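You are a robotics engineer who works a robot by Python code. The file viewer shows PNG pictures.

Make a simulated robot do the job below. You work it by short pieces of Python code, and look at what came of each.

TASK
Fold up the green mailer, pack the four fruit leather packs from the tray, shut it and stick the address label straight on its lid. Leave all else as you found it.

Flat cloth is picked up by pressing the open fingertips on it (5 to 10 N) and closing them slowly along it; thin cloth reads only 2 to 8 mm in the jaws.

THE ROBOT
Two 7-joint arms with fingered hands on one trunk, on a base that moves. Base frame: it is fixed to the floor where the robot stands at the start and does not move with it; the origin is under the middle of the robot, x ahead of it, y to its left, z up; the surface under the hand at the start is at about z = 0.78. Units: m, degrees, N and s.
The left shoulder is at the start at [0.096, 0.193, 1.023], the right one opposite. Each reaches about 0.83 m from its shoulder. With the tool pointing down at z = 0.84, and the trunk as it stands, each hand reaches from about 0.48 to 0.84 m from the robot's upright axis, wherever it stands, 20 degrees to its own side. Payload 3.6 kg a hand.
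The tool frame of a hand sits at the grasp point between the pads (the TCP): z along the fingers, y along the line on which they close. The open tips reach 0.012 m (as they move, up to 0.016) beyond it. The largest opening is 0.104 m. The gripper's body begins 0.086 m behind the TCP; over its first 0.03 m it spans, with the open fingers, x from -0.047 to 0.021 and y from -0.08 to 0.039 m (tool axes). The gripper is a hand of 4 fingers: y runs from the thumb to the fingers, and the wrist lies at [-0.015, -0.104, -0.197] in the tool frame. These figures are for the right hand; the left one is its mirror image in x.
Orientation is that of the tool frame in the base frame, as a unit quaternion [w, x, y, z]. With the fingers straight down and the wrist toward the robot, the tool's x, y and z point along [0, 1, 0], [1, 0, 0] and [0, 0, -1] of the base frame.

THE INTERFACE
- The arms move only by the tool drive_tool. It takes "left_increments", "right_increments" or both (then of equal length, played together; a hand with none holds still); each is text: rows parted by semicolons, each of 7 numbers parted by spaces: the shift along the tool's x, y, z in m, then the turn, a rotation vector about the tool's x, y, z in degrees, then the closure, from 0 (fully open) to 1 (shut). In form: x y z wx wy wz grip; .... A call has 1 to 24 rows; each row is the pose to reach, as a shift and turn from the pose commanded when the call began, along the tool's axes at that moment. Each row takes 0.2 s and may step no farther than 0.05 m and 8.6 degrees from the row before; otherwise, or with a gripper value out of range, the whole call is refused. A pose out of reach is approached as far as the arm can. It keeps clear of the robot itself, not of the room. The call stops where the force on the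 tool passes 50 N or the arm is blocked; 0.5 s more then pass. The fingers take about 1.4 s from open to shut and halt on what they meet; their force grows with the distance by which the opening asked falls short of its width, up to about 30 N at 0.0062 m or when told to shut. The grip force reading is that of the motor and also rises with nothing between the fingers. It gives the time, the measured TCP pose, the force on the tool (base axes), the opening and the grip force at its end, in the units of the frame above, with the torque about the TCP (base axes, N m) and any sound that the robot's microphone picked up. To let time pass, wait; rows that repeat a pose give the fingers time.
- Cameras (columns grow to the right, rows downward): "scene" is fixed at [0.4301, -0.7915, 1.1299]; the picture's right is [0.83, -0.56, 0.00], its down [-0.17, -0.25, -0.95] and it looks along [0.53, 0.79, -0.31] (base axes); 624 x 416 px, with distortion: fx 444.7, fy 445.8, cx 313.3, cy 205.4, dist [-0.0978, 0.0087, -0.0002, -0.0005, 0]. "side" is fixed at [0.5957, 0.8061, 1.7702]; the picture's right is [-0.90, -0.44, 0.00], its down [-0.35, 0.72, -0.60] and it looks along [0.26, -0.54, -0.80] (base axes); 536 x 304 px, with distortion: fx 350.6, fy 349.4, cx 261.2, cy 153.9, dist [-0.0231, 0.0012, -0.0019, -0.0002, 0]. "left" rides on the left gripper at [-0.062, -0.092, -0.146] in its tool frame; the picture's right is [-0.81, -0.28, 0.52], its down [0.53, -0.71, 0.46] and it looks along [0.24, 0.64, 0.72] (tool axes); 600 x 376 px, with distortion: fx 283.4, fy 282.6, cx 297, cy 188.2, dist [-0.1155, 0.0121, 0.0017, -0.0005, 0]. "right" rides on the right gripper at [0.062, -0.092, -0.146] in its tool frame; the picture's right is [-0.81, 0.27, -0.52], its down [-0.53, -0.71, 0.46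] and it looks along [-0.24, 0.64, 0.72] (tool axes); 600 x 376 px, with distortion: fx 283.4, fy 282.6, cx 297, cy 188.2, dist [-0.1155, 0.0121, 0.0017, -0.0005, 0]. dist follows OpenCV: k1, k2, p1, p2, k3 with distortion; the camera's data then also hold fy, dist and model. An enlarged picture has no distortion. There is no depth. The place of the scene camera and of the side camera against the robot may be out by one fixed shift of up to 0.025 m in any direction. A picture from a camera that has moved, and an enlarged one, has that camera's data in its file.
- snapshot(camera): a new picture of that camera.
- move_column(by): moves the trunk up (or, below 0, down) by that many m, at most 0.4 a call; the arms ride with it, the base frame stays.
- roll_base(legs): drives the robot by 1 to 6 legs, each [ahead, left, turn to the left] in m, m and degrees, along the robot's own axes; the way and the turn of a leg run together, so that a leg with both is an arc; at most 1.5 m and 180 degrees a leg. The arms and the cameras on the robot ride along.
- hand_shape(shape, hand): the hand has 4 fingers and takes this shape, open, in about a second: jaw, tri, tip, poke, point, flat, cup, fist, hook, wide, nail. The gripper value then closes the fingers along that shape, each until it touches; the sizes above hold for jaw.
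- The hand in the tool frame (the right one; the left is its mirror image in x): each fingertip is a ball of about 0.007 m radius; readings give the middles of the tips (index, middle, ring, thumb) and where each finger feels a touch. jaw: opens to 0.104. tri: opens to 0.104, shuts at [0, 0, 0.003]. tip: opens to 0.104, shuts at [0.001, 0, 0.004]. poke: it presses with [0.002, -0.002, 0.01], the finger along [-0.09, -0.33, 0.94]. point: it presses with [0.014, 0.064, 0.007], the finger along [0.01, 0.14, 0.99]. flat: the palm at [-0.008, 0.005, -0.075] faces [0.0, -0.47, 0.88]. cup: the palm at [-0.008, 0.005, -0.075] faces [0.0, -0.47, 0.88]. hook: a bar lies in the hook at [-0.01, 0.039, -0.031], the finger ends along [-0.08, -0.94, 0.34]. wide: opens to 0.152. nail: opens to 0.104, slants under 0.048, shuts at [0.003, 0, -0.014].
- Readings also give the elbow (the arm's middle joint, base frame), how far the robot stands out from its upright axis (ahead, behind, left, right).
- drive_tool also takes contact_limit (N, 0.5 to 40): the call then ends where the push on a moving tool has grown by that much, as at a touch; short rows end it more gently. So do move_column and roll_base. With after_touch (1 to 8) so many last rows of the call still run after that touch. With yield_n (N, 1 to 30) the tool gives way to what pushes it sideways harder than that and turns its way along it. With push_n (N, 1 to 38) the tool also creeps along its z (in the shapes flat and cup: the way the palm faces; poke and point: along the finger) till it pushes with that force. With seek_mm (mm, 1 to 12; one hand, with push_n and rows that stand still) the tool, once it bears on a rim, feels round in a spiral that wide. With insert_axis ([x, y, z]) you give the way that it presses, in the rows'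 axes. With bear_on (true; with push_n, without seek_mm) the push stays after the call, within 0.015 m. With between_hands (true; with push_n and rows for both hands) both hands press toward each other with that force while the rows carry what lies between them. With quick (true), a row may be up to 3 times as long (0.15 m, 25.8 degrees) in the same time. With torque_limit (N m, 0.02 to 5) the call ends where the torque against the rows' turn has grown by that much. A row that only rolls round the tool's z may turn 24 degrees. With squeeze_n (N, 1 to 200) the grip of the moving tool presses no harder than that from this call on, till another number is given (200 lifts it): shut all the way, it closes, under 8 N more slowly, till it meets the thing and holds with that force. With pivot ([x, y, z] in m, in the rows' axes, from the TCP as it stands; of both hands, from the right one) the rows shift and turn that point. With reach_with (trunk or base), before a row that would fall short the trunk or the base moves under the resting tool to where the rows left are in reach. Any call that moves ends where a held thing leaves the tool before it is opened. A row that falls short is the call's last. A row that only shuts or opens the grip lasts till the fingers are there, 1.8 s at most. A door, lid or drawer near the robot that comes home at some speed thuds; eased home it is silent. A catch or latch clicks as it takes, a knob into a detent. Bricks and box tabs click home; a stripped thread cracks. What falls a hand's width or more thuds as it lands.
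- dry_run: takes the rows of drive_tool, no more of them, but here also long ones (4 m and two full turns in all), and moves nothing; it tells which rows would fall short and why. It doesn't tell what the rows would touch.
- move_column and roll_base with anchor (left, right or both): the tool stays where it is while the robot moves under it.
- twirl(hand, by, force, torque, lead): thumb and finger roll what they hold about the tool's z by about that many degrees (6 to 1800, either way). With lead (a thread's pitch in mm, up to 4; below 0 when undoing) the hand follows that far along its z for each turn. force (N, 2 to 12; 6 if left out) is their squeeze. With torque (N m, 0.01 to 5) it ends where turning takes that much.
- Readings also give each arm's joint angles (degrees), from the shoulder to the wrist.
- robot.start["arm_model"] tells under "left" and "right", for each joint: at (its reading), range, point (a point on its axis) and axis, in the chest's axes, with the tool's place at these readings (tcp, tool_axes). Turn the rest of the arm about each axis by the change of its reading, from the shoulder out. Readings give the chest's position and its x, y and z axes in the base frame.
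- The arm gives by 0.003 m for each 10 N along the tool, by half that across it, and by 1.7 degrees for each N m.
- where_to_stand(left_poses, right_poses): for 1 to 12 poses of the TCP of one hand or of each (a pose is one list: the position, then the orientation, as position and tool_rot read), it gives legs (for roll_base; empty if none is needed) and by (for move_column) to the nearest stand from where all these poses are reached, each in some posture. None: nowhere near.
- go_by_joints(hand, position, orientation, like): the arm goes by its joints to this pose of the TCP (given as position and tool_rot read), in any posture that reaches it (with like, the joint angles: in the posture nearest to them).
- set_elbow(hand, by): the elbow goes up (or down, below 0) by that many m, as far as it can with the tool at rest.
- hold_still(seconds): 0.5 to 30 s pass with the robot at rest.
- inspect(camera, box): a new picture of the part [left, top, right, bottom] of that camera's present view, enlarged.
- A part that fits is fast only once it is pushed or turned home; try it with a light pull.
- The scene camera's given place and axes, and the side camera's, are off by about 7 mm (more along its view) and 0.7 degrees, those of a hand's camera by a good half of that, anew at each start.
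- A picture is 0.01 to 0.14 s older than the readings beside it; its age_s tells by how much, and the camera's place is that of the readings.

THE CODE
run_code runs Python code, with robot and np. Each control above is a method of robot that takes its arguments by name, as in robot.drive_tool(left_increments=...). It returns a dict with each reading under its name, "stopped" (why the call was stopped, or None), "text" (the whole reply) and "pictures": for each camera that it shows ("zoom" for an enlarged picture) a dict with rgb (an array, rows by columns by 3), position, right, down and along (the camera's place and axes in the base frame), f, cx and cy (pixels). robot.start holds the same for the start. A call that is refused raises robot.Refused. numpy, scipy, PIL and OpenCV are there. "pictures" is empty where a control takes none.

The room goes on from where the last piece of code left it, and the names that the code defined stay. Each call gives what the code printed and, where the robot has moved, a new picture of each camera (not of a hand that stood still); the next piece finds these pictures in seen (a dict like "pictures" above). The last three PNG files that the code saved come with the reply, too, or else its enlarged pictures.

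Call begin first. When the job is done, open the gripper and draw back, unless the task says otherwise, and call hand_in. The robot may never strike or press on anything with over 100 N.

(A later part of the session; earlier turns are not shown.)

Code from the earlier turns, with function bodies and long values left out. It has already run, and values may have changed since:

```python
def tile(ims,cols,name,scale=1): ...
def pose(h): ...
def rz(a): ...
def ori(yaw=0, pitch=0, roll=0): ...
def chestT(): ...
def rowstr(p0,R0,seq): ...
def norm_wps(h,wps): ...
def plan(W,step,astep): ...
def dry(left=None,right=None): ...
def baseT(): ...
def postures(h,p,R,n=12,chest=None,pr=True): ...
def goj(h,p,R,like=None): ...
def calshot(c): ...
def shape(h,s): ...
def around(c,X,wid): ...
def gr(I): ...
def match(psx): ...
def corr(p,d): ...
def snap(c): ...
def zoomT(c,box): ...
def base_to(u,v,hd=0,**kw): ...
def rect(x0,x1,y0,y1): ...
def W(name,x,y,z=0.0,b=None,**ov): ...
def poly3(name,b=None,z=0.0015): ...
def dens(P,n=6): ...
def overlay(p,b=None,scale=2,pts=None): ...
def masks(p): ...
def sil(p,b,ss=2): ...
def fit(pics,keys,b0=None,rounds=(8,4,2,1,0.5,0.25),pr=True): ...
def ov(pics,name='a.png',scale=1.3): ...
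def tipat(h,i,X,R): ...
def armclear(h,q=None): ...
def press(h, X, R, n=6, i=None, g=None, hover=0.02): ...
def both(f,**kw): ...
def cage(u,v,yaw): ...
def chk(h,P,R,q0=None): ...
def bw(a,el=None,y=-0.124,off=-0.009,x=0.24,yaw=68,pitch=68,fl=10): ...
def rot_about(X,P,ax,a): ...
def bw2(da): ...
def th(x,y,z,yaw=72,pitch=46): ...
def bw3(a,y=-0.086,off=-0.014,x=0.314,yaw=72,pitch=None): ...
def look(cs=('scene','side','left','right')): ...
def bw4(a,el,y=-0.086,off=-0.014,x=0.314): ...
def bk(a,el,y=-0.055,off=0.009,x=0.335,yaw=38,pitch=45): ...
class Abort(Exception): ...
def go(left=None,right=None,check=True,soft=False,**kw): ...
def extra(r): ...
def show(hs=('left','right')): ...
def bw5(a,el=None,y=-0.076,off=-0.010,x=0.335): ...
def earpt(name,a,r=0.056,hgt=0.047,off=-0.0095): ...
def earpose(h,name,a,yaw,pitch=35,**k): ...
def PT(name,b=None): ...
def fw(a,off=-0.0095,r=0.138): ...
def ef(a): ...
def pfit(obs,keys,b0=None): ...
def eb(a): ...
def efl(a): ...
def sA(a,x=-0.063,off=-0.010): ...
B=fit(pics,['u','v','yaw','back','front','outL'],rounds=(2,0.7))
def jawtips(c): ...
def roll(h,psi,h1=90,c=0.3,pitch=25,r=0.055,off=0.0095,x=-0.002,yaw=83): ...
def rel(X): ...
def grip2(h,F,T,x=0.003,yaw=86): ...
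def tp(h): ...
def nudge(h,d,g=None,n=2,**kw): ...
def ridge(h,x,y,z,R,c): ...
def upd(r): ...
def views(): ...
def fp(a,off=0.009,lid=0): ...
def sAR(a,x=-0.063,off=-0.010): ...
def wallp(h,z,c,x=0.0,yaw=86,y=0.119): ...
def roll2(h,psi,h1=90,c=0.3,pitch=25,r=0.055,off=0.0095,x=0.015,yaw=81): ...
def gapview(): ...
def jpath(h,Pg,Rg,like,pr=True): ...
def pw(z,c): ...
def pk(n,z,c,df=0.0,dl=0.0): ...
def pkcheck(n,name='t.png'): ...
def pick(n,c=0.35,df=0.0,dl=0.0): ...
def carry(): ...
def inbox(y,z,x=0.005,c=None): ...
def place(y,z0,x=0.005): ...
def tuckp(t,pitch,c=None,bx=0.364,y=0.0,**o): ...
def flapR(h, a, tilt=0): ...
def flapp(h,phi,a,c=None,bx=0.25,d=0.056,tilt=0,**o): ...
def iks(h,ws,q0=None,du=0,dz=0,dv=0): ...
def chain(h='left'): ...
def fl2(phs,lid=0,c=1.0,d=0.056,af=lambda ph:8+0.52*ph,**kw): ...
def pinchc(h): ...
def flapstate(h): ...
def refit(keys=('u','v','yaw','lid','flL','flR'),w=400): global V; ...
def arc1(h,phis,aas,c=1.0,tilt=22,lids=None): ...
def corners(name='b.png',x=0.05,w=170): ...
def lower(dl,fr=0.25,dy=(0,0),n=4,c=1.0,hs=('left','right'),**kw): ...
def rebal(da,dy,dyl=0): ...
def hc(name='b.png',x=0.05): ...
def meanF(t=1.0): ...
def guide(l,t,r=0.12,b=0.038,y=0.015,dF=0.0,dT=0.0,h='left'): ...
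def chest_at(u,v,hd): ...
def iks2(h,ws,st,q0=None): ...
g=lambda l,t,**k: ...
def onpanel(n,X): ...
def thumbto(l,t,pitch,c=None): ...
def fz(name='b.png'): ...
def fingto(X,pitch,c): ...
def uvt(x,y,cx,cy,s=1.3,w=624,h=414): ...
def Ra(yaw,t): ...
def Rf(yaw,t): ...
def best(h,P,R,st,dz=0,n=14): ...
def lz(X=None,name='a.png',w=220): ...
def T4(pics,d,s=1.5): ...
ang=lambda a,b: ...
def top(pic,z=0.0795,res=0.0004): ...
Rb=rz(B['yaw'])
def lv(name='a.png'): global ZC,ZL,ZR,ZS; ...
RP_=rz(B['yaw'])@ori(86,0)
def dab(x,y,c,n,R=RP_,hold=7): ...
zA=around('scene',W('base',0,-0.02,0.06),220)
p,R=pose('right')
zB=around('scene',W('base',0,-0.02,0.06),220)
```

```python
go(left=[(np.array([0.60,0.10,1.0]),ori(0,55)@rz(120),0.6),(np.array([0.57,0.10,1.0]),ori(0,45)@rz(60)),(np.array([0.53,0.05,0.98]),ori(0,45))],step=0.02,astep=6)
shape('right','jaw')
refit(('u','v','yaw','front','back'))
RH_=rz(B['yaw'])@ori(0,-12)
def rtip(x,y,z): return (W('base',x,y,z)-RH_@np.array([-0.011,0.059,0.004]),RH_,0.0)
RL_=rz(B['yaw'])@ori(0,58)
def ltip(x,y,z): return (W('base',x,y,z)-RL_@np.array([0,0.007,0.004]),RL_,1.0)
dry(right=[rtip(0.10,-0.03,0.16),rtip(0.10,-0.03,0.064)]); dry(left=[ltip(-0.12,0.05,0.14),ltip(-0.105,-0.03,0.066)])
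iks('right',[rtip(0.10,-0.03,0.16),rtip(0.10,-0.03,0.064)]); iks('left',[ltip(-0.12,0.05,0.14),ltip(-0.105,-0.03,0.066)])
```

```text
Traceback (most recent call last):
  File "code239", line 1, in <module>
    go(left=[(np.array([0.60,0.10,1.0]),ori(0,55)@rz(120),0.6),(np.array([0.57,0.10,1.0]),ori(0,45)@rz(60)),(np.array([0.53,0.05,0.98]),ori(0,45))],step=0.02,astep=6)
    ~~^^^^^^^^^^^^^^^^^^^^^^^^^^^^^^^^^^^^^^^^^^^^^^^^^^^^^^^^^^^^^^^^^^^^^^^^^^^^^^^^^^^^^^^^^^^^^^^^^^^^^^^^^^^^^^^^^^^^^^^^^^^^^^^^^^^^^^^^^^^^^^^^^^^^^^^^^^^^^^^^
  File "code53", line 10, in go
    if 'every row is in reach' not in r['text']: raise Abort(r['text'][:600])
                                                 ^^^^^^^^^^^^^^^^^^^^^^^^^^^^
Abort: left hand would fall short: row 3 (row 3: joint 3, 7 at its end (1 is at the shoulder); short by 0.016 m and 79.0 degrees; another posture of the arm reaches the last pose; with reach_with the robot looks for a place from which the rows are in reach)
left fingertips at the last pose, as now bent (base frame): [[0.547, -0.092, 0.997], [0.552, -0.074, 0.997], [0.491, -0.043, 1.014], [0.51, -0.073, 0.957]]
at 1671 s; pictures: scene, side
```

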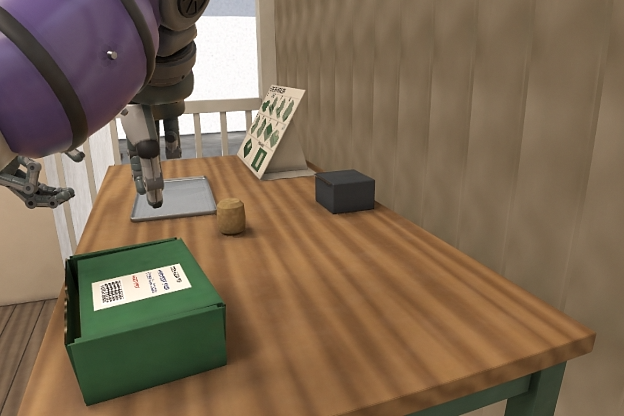

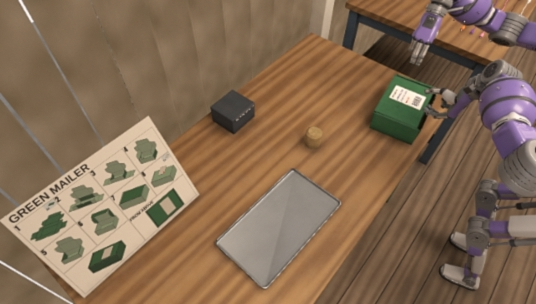

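```python
shape('right','jaw')
refit(('u','v','yaw','front','back'))
RH_=rz(B['yaw'])@ori(0,-12)
def rtip(x,y,z): return (W('base',x,y,z)-RH_@np.array([-0.011,0.059,0.004]),RH_,0.0)
RL_=Rf(B['yaw'],16)
def ltip(x,y,z): return (W('base',x,y,z)-RL_@np.array([0,0.0,0.004]),RL_,1.0)
Rr=[rtip(0.10,-0.04,0.16),rtip(0.105,-0.03,0.064)]; L=[ltip(-0.10,0.05,0.16),ltip(-0.112,-0.03,0.12),ltip(-0.108,-0.03,0.064)]
dry(right=Rr); dry(left=L); iks('right',Rr); iks('left',L)
```

```text
fit {'u': 0.5642, 'v': -0.1192, 'yaw': 8.0, 'front': 88.0, 'back': 90.2} 3747
every row is in reach
right fingertips at the last pose, as now bent (base frame): [[0.621, -0.273, 0.847], [0.62, -0.29, 0.846], [0.613, -0.306, 0.849], [0.508, -0.268, 0.872]]
every row is in reach
left fingertips at the last pose, as now bent (base frame): [[0.403, -0.26, 0.818], [0.401, -0.278, 0.818], [0.353, -0.289, 0.868], [0.417, -0.271, 0.873]]
r [ 0.611 -0.142  0.957] [110.  12. -58.  76.  49. -99.  49.] 0.0 0.0 elb [ 0.41 -0.39  1.06] wr [ 0.55 -0.17  1.17]
r [ 0.615 -0.131  0.861] [101.  12. -62.  74.  43. -89.  51.] 0.0 0.0 elb [ 0.4  -0.39  1.01] wr [ 0.56 -0.15  1.08]
l [ 0.454 -0.084  0.942] [127.  31. -98. 137.  53. -93. -74.] 0.0 0.0 elb [0.3  0.17 1.13] wr [ 0.3  -0.12  1.1 ]
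l [ 0.454 -0.165  0.902] [ 121.   14. -101.  127.   49.  -97.  -66.] 0.0 0.0 elb [0.35 0.08 1.1 ] wr [ 0.3  -0.2   1.06]
l [ 0.458 -0.164  0.846] [ 116.   13. -108.  123.   41.  -93.  -64.] 0.0 0.0 elb [0.34 0.08 1.07] wr [ 0.3 -0.2  1. ]
at 1672 s; pictures: scene, right, side, a.png
```

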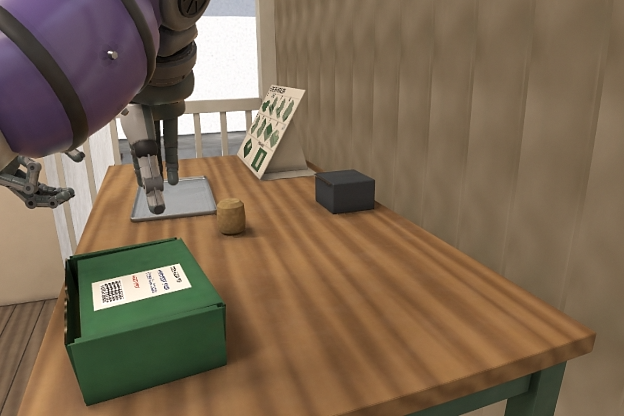

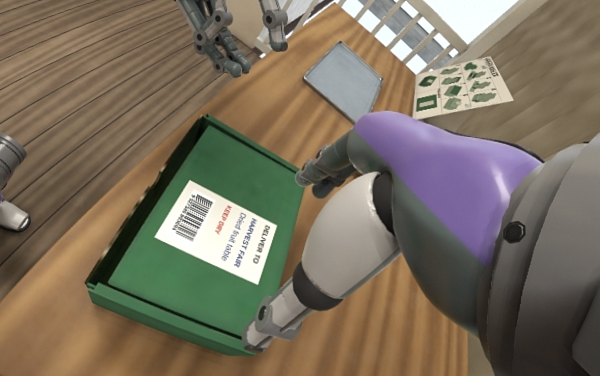

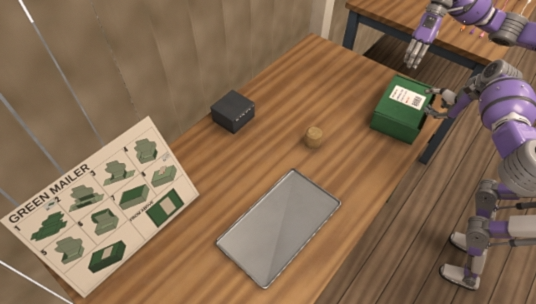

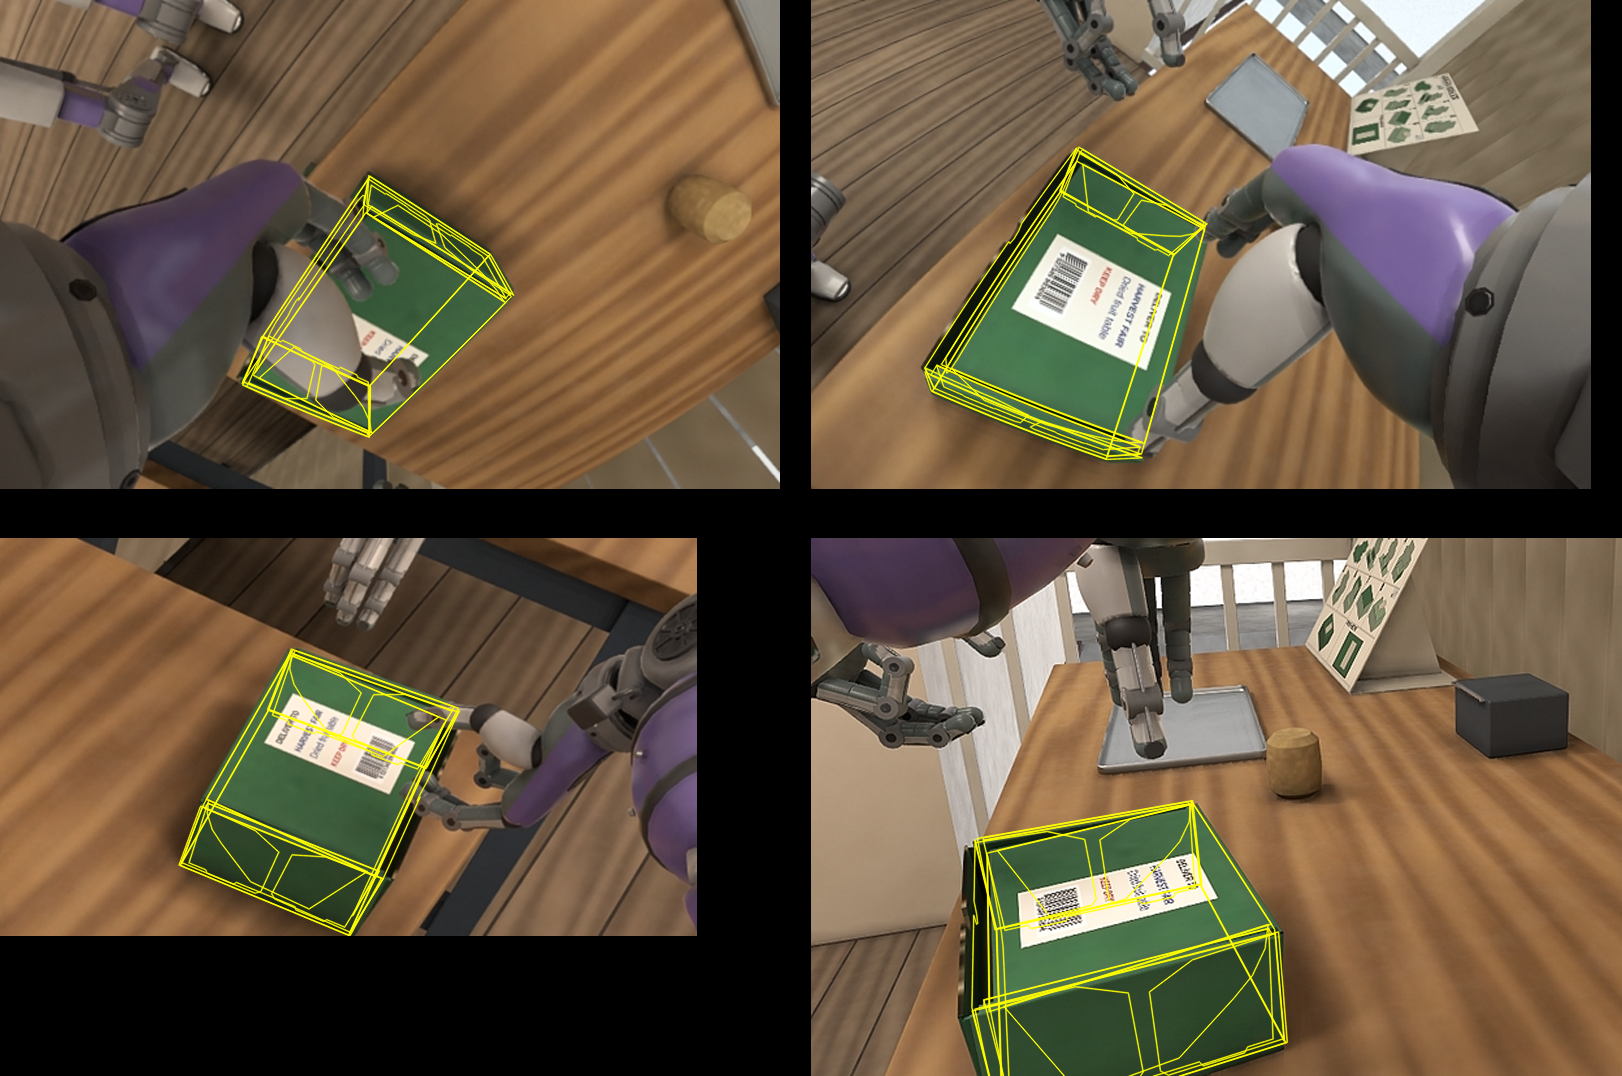

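```python
B.update(u=0.5615,v=-0.1205,yaw=7.9,front=86,back=86)
RH_=rz(B['yaw'])@ori(0,-17); RL_=Rf(B['yaw'],16)
go(right=[rtip(0.105,-0.04,0.17),rtip(0.105,-0.03,0.11)],left=[ltip(-0.10,0.05,0.17),ltip(-0.115,-0.03,0.13)],step=0.015,astep=5,soft=True)
go(right=[rtip(0.103,-0.03,0.064)],left=[ltip(-0.108,-0.03,0.062)],step=0.005,contact_limit=3,soft=True); tp('left'); tp('right')
def sv(): return around('scene',W('base',0,-0.04,0.06),240)
tile([sv(),around('side',W('base',0,0,0.06),110)],2,'a.png',1.4)
```

```text
left p [ 0.4482 -0.1661  0.9107] z [ 0.95  0.13 -0.28] F [-1.  -0.8 -0.9] gap 0.0 gf 10.1 q [ 126   12 -102  128   53  -96  -63] elb [0.35 0.07 1.13] 
right p [ 0.6132 -0.1338  0.913 ] z [-0.29 -0.04 -0.96] F [-0.1 -0.7  0.1] gap 0.0977 gf 0.0 q [110  11 -65  68  55 -93  50] elb [ 0.41 -0.38  1.06] 
left p [ 0.4555 -0.1676  0.8436] z [ 0.95  0.13 -0.27] F [ 0.2 -0.3  0.1] gap 0.0 gf 10.1 q [ 119   12 -110  124   42  -91  -61] elb [0.35 0.07 1.08] 
right p [ 0.612  -0.1322  0.8647] z [-0.29 -0.04 -0.96] F [-0.3  0.1 -0.3] gap 0.0977 gf 0.1 q [106  12 -67  68  52 -89  50] elb [ 0.4  -0.39  1.03] 
tips [-0.109, -0.0231, 0.0568] [-0.1085, -0.0412, 0.0589] [-0.1742, -0.0565, 0.0849] [-0.1093, -0.0308, 0.0659]
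tips [0.1019, -0.0123, 0.0643] [0.1038, -0.0297, 0.0628] [0.1061, -0.046, 0.0667] [-0.0083, -0.0165, 0.0993]
at 1682 s; pictures: scene, right, left, side, a.png
```

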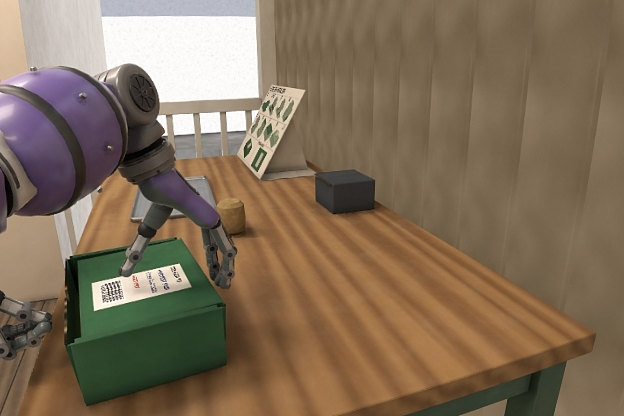

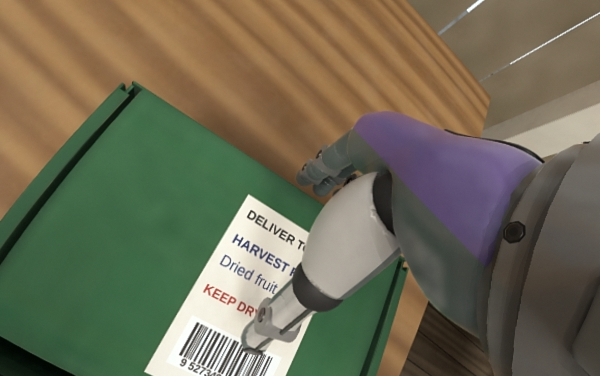

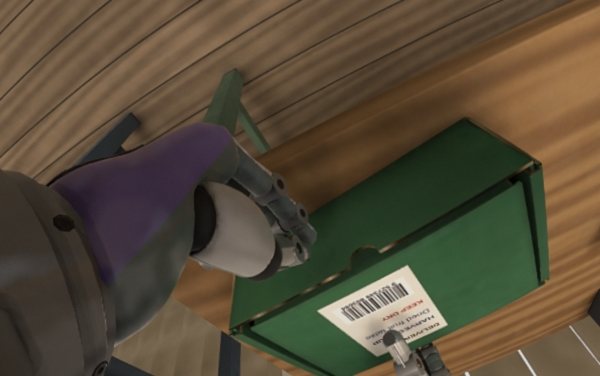

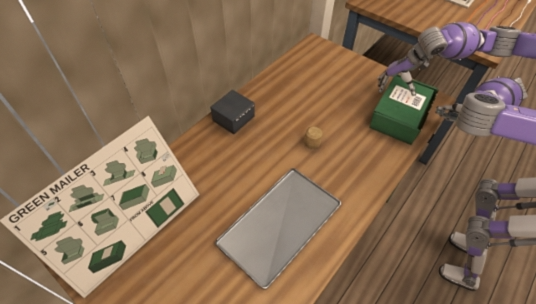

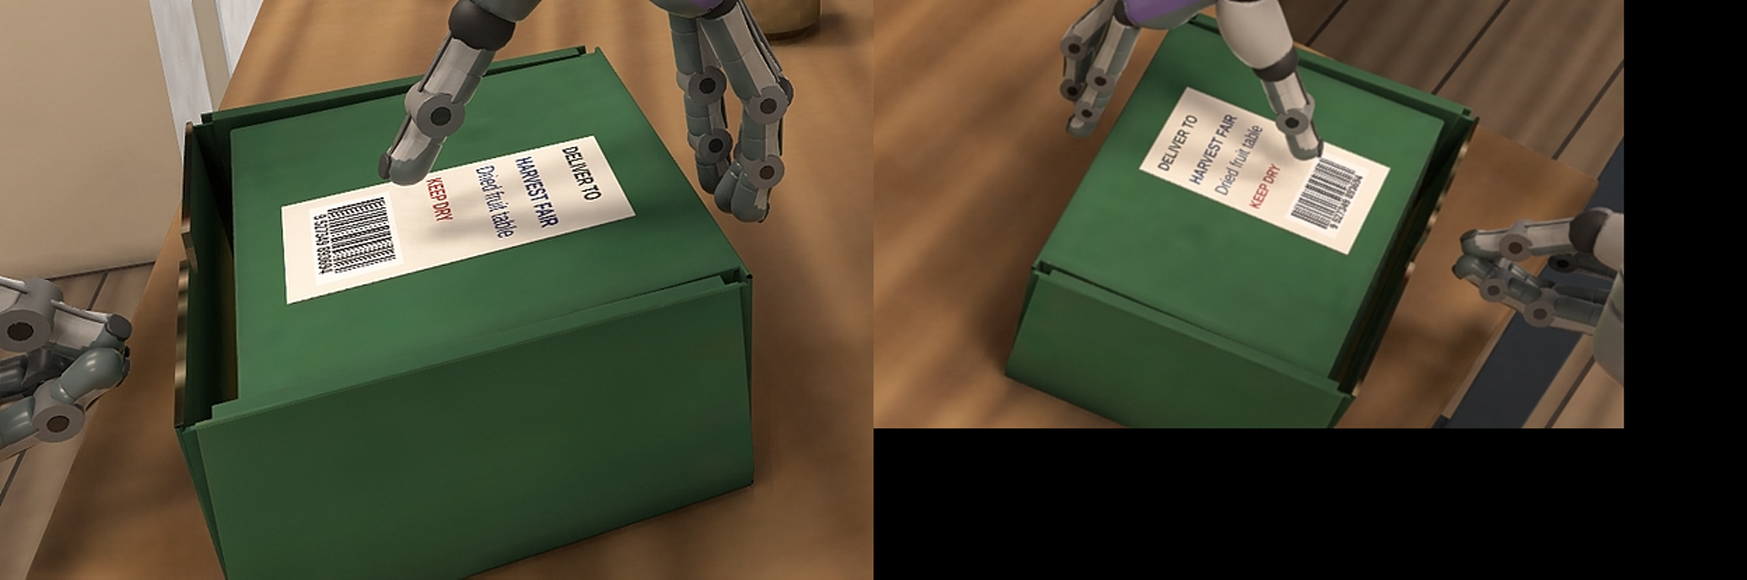

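```python
Rb=rz(B['yaw'])
def sq(dl,dr,lim):
    pl,Rl=pose('left'); pr,Rr_=pose('right')
    return go(left=[(pl+Rb@[dl,0,0],Rl)],right=[(pr+Rb@[-dr,0,0],Rr_)],step=0.0012,contact_limit=lim,soft=True)
ims=[]
sq(0.017,0.012,4); tp('left'); tp('right')
for k in range(4):
    sq(0.003,0.003,6); F=meanF(0.5); ims.append(sv())
    if abs(F['left'][0])>10 or abs(F['right'][0])>10: break
tp('left'); tp('right'); tile(ims[-2:],2,'a.png',1.4)
```

```text
left p [ 0.4705 -0.1649  0.8447] z [ 0.95  0.13 -0.28] F [-1.9 -1.8 -1.2] gap 0.0 gf 4.8 q [ 119   12 -110  121   42  -89  -64] elb [0.35 0.07 1.08] 
right p [ 0.5999 -0.134   0.8643] z [-0.29 -0.05 -0.96] F [2.2 0.7 0.4] gap 0.099 gf 0.0 q [105  13 -67  72  52 -91  52] elb [ 0.4  -0.39  1.03] {'i': [0.006, 0.05, -0.009], 'm': [-0.012, 0.054, 0.006]}
tips [-0.094, -0.022, 0.0575] [-0.0931, -0.0402, 0.0607] [-0.1569, -0.0567, 0.0867] [-0.094, -0.0302, 0.067]
tips [0.0936, -0.0114, 0.0641] [0.0922, -0.0302, 0.0623] [0.0939, -0.0462, 0.0664] [-0.0214, -0.0187, 0.0988]
left p [ 0.4742 -0.1647  0.8449] z [ 0.95  0.13 -0.27] F [-3.8 -0.4 -0.1] gap 0.0 gf 4.5 q [ 119   13 -110  120   42  -88  -64] elb [0.35 0.07 1.09] 
right p [ 0.5981 -0.1341  0.8665] z [-0.29 -0.04 -0.96] F [3.8 0.1 0.8] gap 0.0978 gf 0.1 q [105  13 -67  73  52 -91  53] elb [ 0.4  -0.39  1.03] {'i': [0.007, 0.047, -0.006]}
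{'left': array([-2.4 , -1.03, -0.31]), 'right': array([2.26, 0.35, 0.93])}
left p [ 0.4771 -0.1635  0.8447] z [ 0.95  0.13 -0.28] F [-3.8 -0.7 -0.4] gap 0.0 gf 5.0 q [ 119   13 -110  120   42  -88  -65] elb [0.35 0.08 1.09] 
right p [ 0.5958 -0.1338  0.8649] z [-0.29 -0.04 -0.96] F [3.6 0.3 0.2] gap 0.0967 gf 0.1 q [105  13 -67  74  52 -91  53] elb [ 0.4  -0.4   1.03] {'i': [0.008, 0.053, -0.002], 'm': [-0.011, 0.055, 0.005]}
{'left': array([-3.8 , -0.57,  0.35]), 'right': array([3.57, 1.2 , 0.49])}
   STOPPED stopped in row 3 (left hand): the force on the tool changed by as much as was asked; the commanded pose now lies on the row's line, as far along as the tool got
left p [ 0.4752 -0.165   0.8453] z [ 0.95  0.13 -0.28] F [-6.  -1.3  1.8] gap 0.0 gf 4.7 q [ 119   13 -110  120   42  -88  -64] elb [0.35 0.08 1.09] {'t': [-0.001, -0.003, 0.008]}
right p [ 0.596  -0.1337  0.8652] z [-0.28 -0.04 -0.96] F [ 6.9  1.2 -1. ] gap 0.0957 gf 0.0 q [104  14 -67  75  51 -91  53] elb [ 0.4  -0.39  1.03] {'i': [0.006, 0.051, 0.006], 'm': [-0.011, 0.05, 0.007]}
{'left': array([-6.22, -1.31,  0.62]), 'right': array([ 7.16,  1.47, -1.28])}
left p [ 0.4761 -0.1664  0.8458] z [ 0.95  0.13 -0.28] F [-9.4 -1.1  4.6] gap 0.0 gf 5.5 q [ 119   12 -110  120   42  -88  -65] elb [0.35 0.07 1.09] {'t': [-0.002, -0.003, 0.009]}
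right p [ 0.5912 -0.1351  0.8655] z [-0.28 -0.04 -0.96] F [ 9.2  1.3 -2.1] gap 0.0965 gf 0.2 q [104  14 -66  76  51 -92  54] elb [ 0.41 -0.4   1.03] {'i': [0.006, 0.054, 0.004], 'm': [-0.011, 0.054, 0.006]}
{'left': array([-10.74,  -1.26,   3.61]), 'right': array([ 9.95,  2.41, -1.59])}
tips [-0.0882, -0.0244, 0.0577] [-0.0877, -0.0424, 0.0618] [-0.1479, -0.0581, 0.0877] [-0.0886, -0.0324, 0.067]
tips [0.0821, -0.0127, 0.0651] [0.0846, -0.0302, 0.0642] [0.0852, -0.0463, 0.0679] [-0.0296, -0.0182, 0.0993]
at 1696 s; pictures: scene, right, left, side, a.png
```

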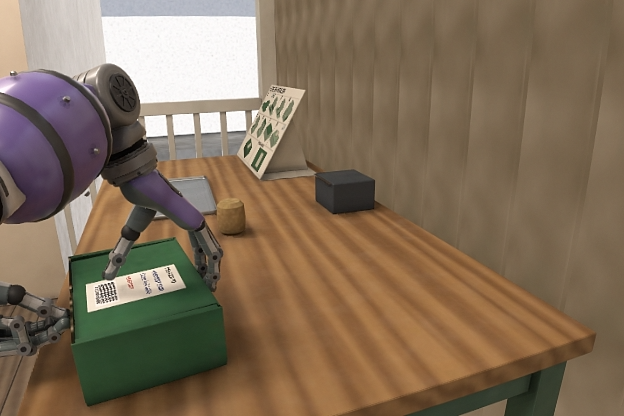

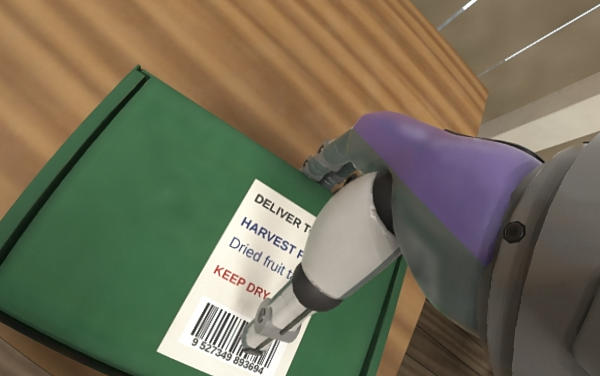

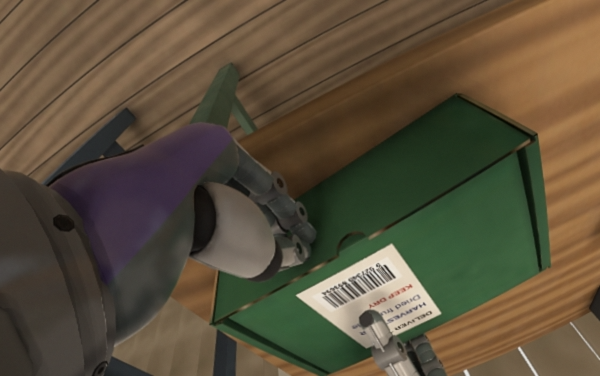

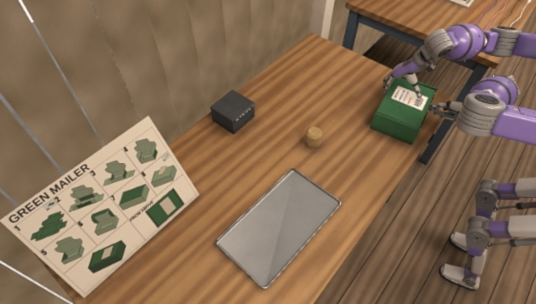

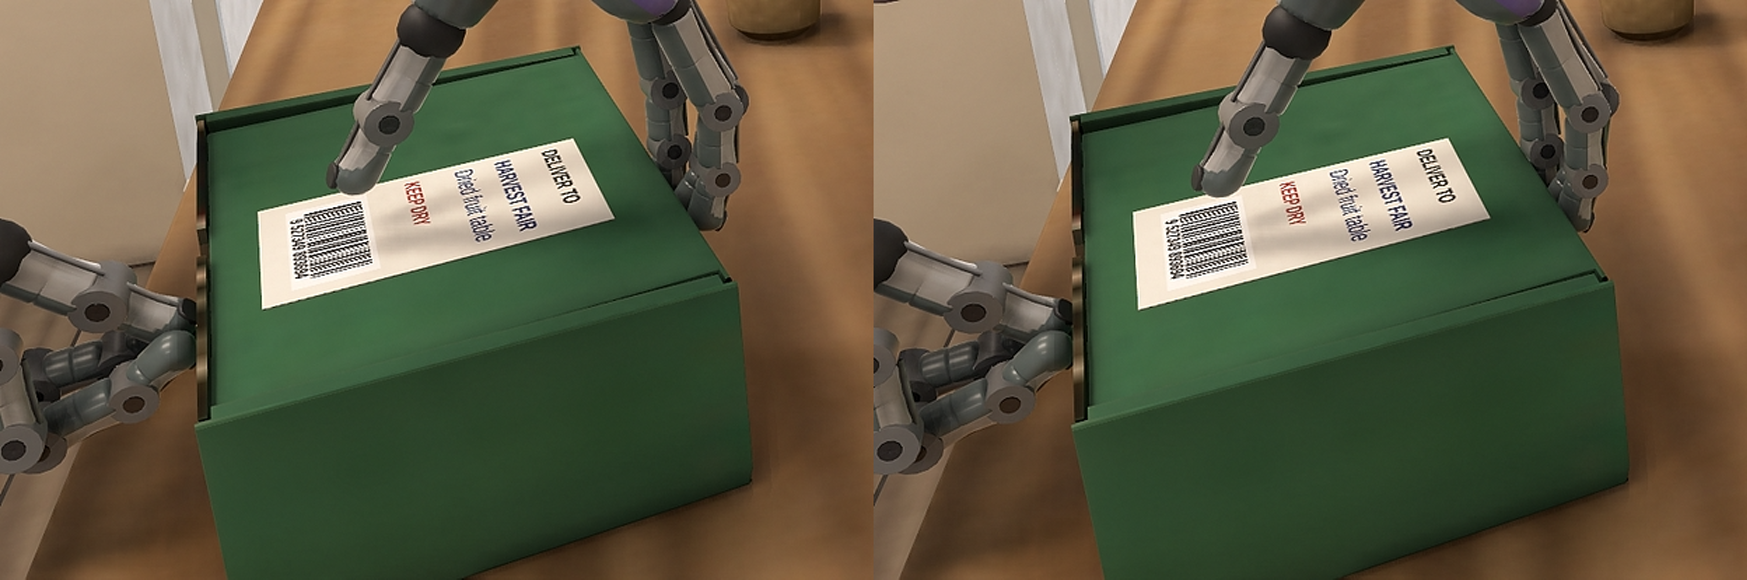

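```python
meanF(8); z1=sv()
pl,Rl=pose('left'); pr,Rr_=pose('right')
go(left=[(pl+Rb@[-0.022,0,0],Rl)],right=[(pr+Rb@[0.022,0,0],Rr_)],step=0.002,soft=True)
upd(robot.hold_still(seconds=3)); z2=sv(); tile([z1,z2],2,'a.png',1.4)
```

```text
{'left': array([-10.6 ,  -1.38,   3.7 ]), 'right': array([10.32,  2.39, -1.78])}
left p [ 0.4593 -0.1674  0.8449] z [ 0.95  0.13 -0.27] F [-0.8  0.1 -0.5] gap 0.0 gf 10.1 q [ 118   12 -110  123   42  -91  -62] elb [0.35 0.07 1.08] 
right p [ 0.6116 -0.1316  0.8662] z [-0.29 -0.04 -0.96] F [ 0.3 -0.1 -0.9] gap 0.0966 gf 0.1 q [106  11 -66  68  51 -89  50] elb [ 0.4  -0.38  1.04]
at 1712 s; pictures: scene, right, left, side, a.png
```

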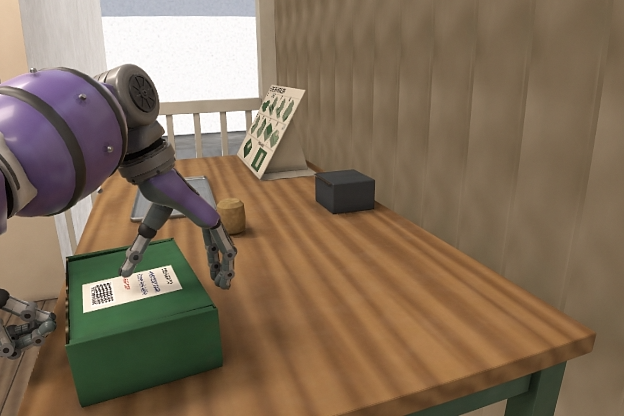

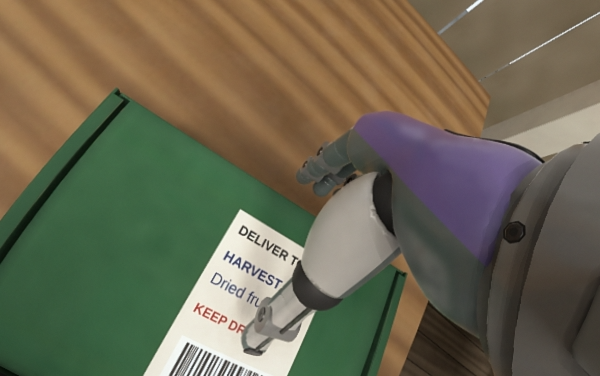

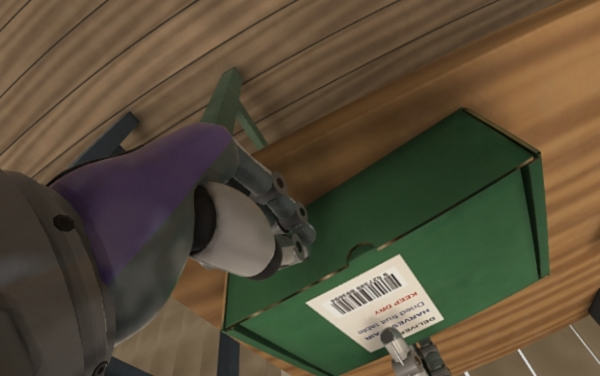

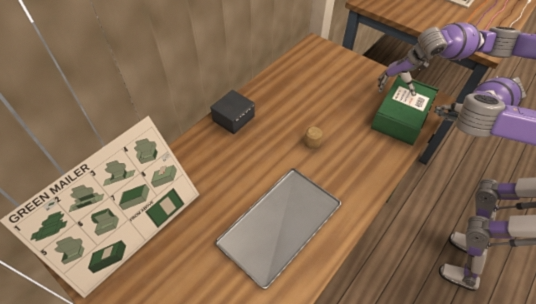

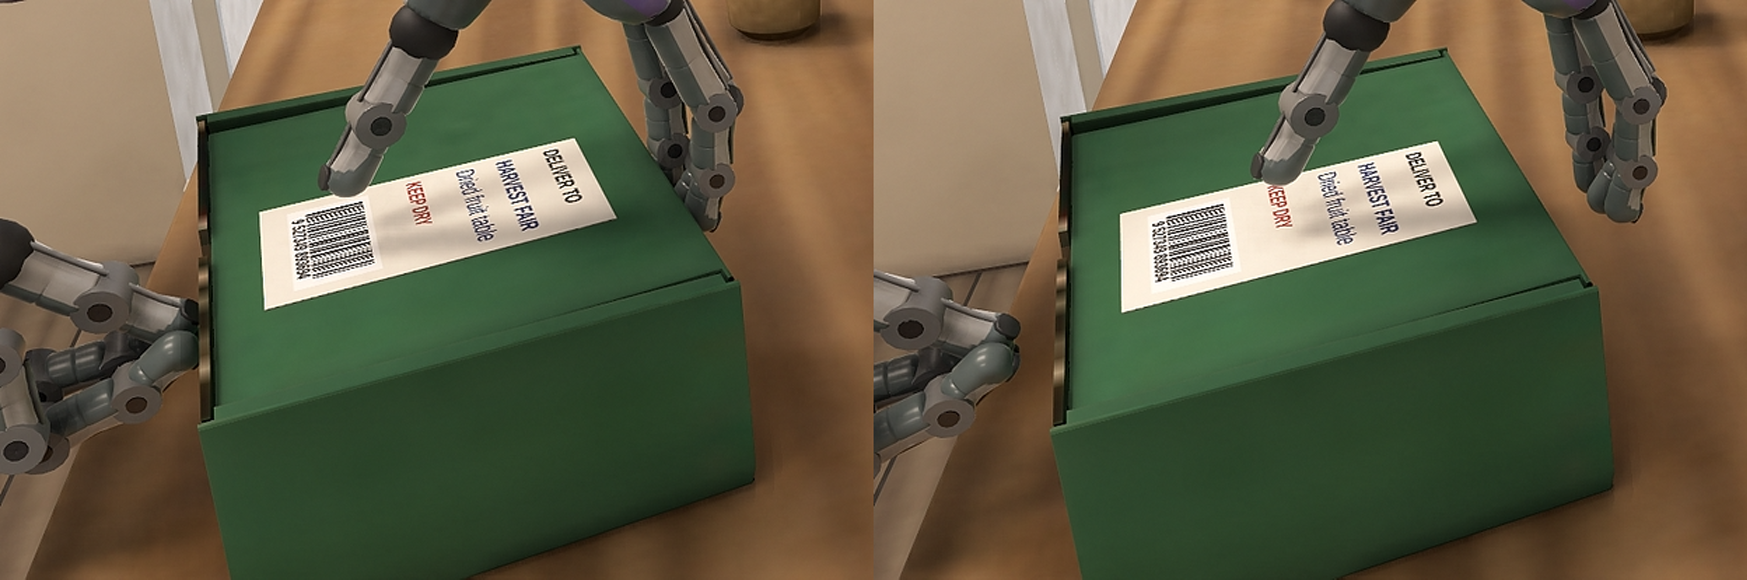

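```python
pl,Rl=pose('left'); pr,Rr_=pose('right')
go(left=[(pl+[-0.005,0,0.06],Rl,0.9),(np.array([0.47,0.03,1.0]),Rl,0.5)],right=[(pr+[0.005,0,0.06],Rr_),(np.array([0.53,-0.33,1.02]),ori(20,10),0.0)],step=0.015,astep=4,soft=True)
s0=robot.start['pictures']['side']['rgb']; s1=robot.snapshot(camera='side')['pictures']['side']['rgb']
c0=robot.start['pictures']['scene']['rgb']; c1=robot.snapshot(camera='scene')['pictures']['scene']['rgb']
tile([s0,s1,((s0.astype(int)+s1)//2).astype(np.uint8),((c0.astype(int)+c1)//2).astype(np.uint8)],2,'a.png',1.5)
```

```text
left p [0.4697 0.0295 1.0007] z [ 0.95  0.13 -0.27] F [-0.1 -0.1 -0.5] gap 0.0516 gf 0.0 q [136  57 -97 138  63 -82 -96] elb [0.2  0.26 1.16] 
right p [ 0.5308 -0.3285  1.0197] z [ 0.16  0.06 -0.99] F [-0.1 -0.4  0. ] gap 0.0966 gf 0.0 q [ 99  60 -45 128  60 -84  45] elb [ 0.3  -0.63  1.07]
at 1719 s; pictures: scene, right, left, side, a.png
```

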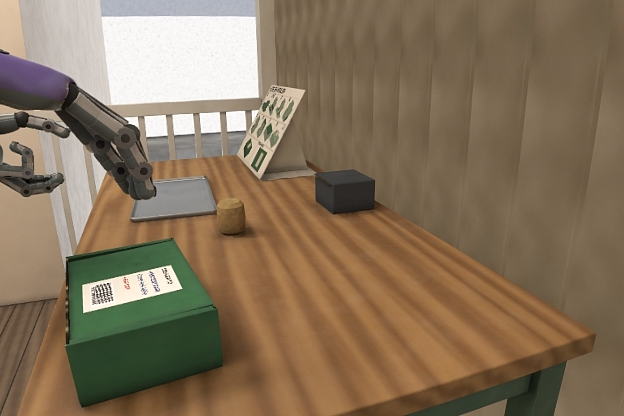

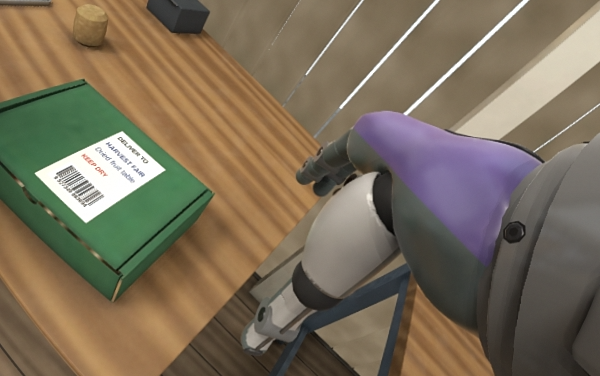

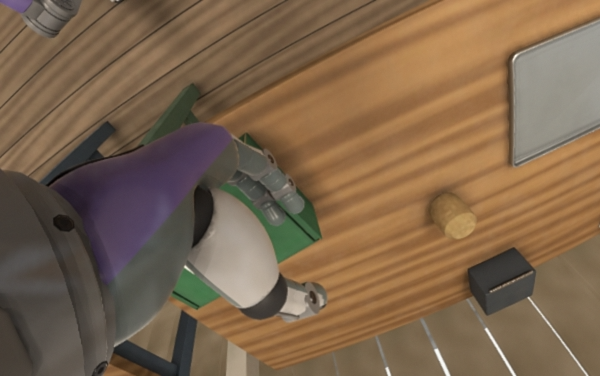

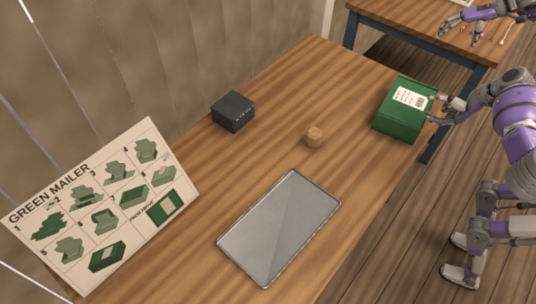

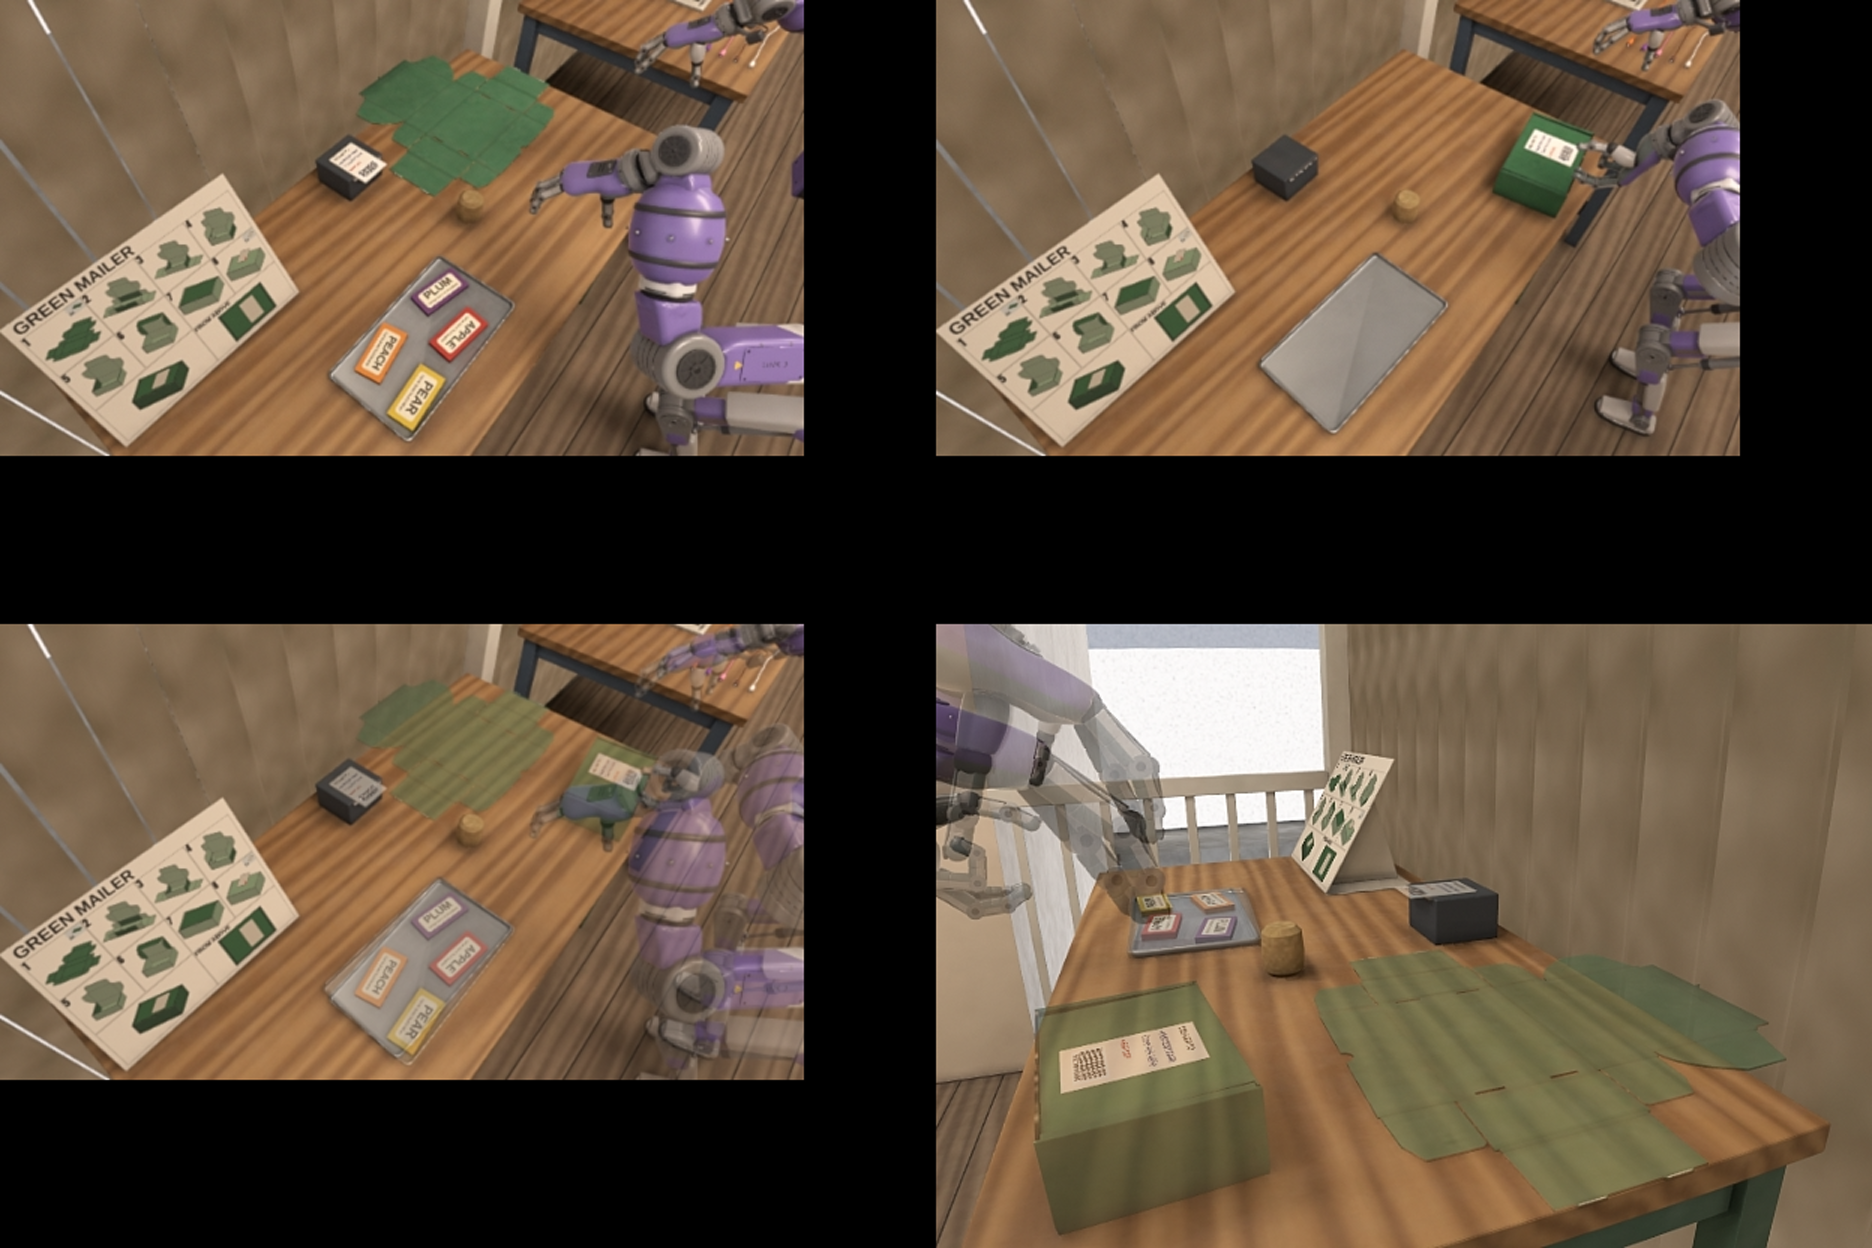

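```python
pl,Rl=pose('left'); pr,Rr_=pose('right')
go(left=[(pl,Rl,0.0)]*6,right=[(pr,Rr_,0.0)]*6,squeeze_n=200,soft=True)
r=upd(robot.roll_base(legs=[[-0.15,0,0]])); print(baseT(),r['stopped'])
z1=sv(); upd(robot.hold_still(seconds=30)); z2=sv()
ZS=around('side',W('base',0,0,0.06),100); ZR=around('right',W('base',0,0,0.05),260)
tile([z1,z2,ZS,ZR],2,'a.png',1.4); show()
```

```text
left p [0.4693 0.0293 1.0008] z [ 0.95  0.13 -0.27] F [-0.4  0.5  0.3] gap 0.1012 gf 0.0 q [136  57 -97 138  63 -82 -96] elb [0.2  0.26 1.16] 
right p [ 0.5306 -0.3284  1.0201] z [ 0.16  0.06 -0.99] F [ 0.  -0.9 -0.5] gap 0.0966 gf 0.1 q [ 99  60 -45 128  60 -84  46] elb [ 0.3  -0.62  1.07] 
[-0.1546 -0.2323  8.    ] None
left p [0.3231 0.0088 1.0002] z [ 0.95  0.13 -0.27] F [ 0.1 -0.1  0.7] gap 0.1012 gf 0.1 q [136  57 -97 138  63 -82 -96] elb [0.05 0.24 1.16] 
right p [ 0.3832 -0.3494  1.0196] z [ 0.16  0.06 -0.99] F [0.2 0.8 1. ] gap 0.0966 gf 0.1 q [ 99  60 -45 128  60 -84  46] elb [ 0.15 -0.65  1.07]
at 1757 s; pictures: scene, right, left, side, a.png
```

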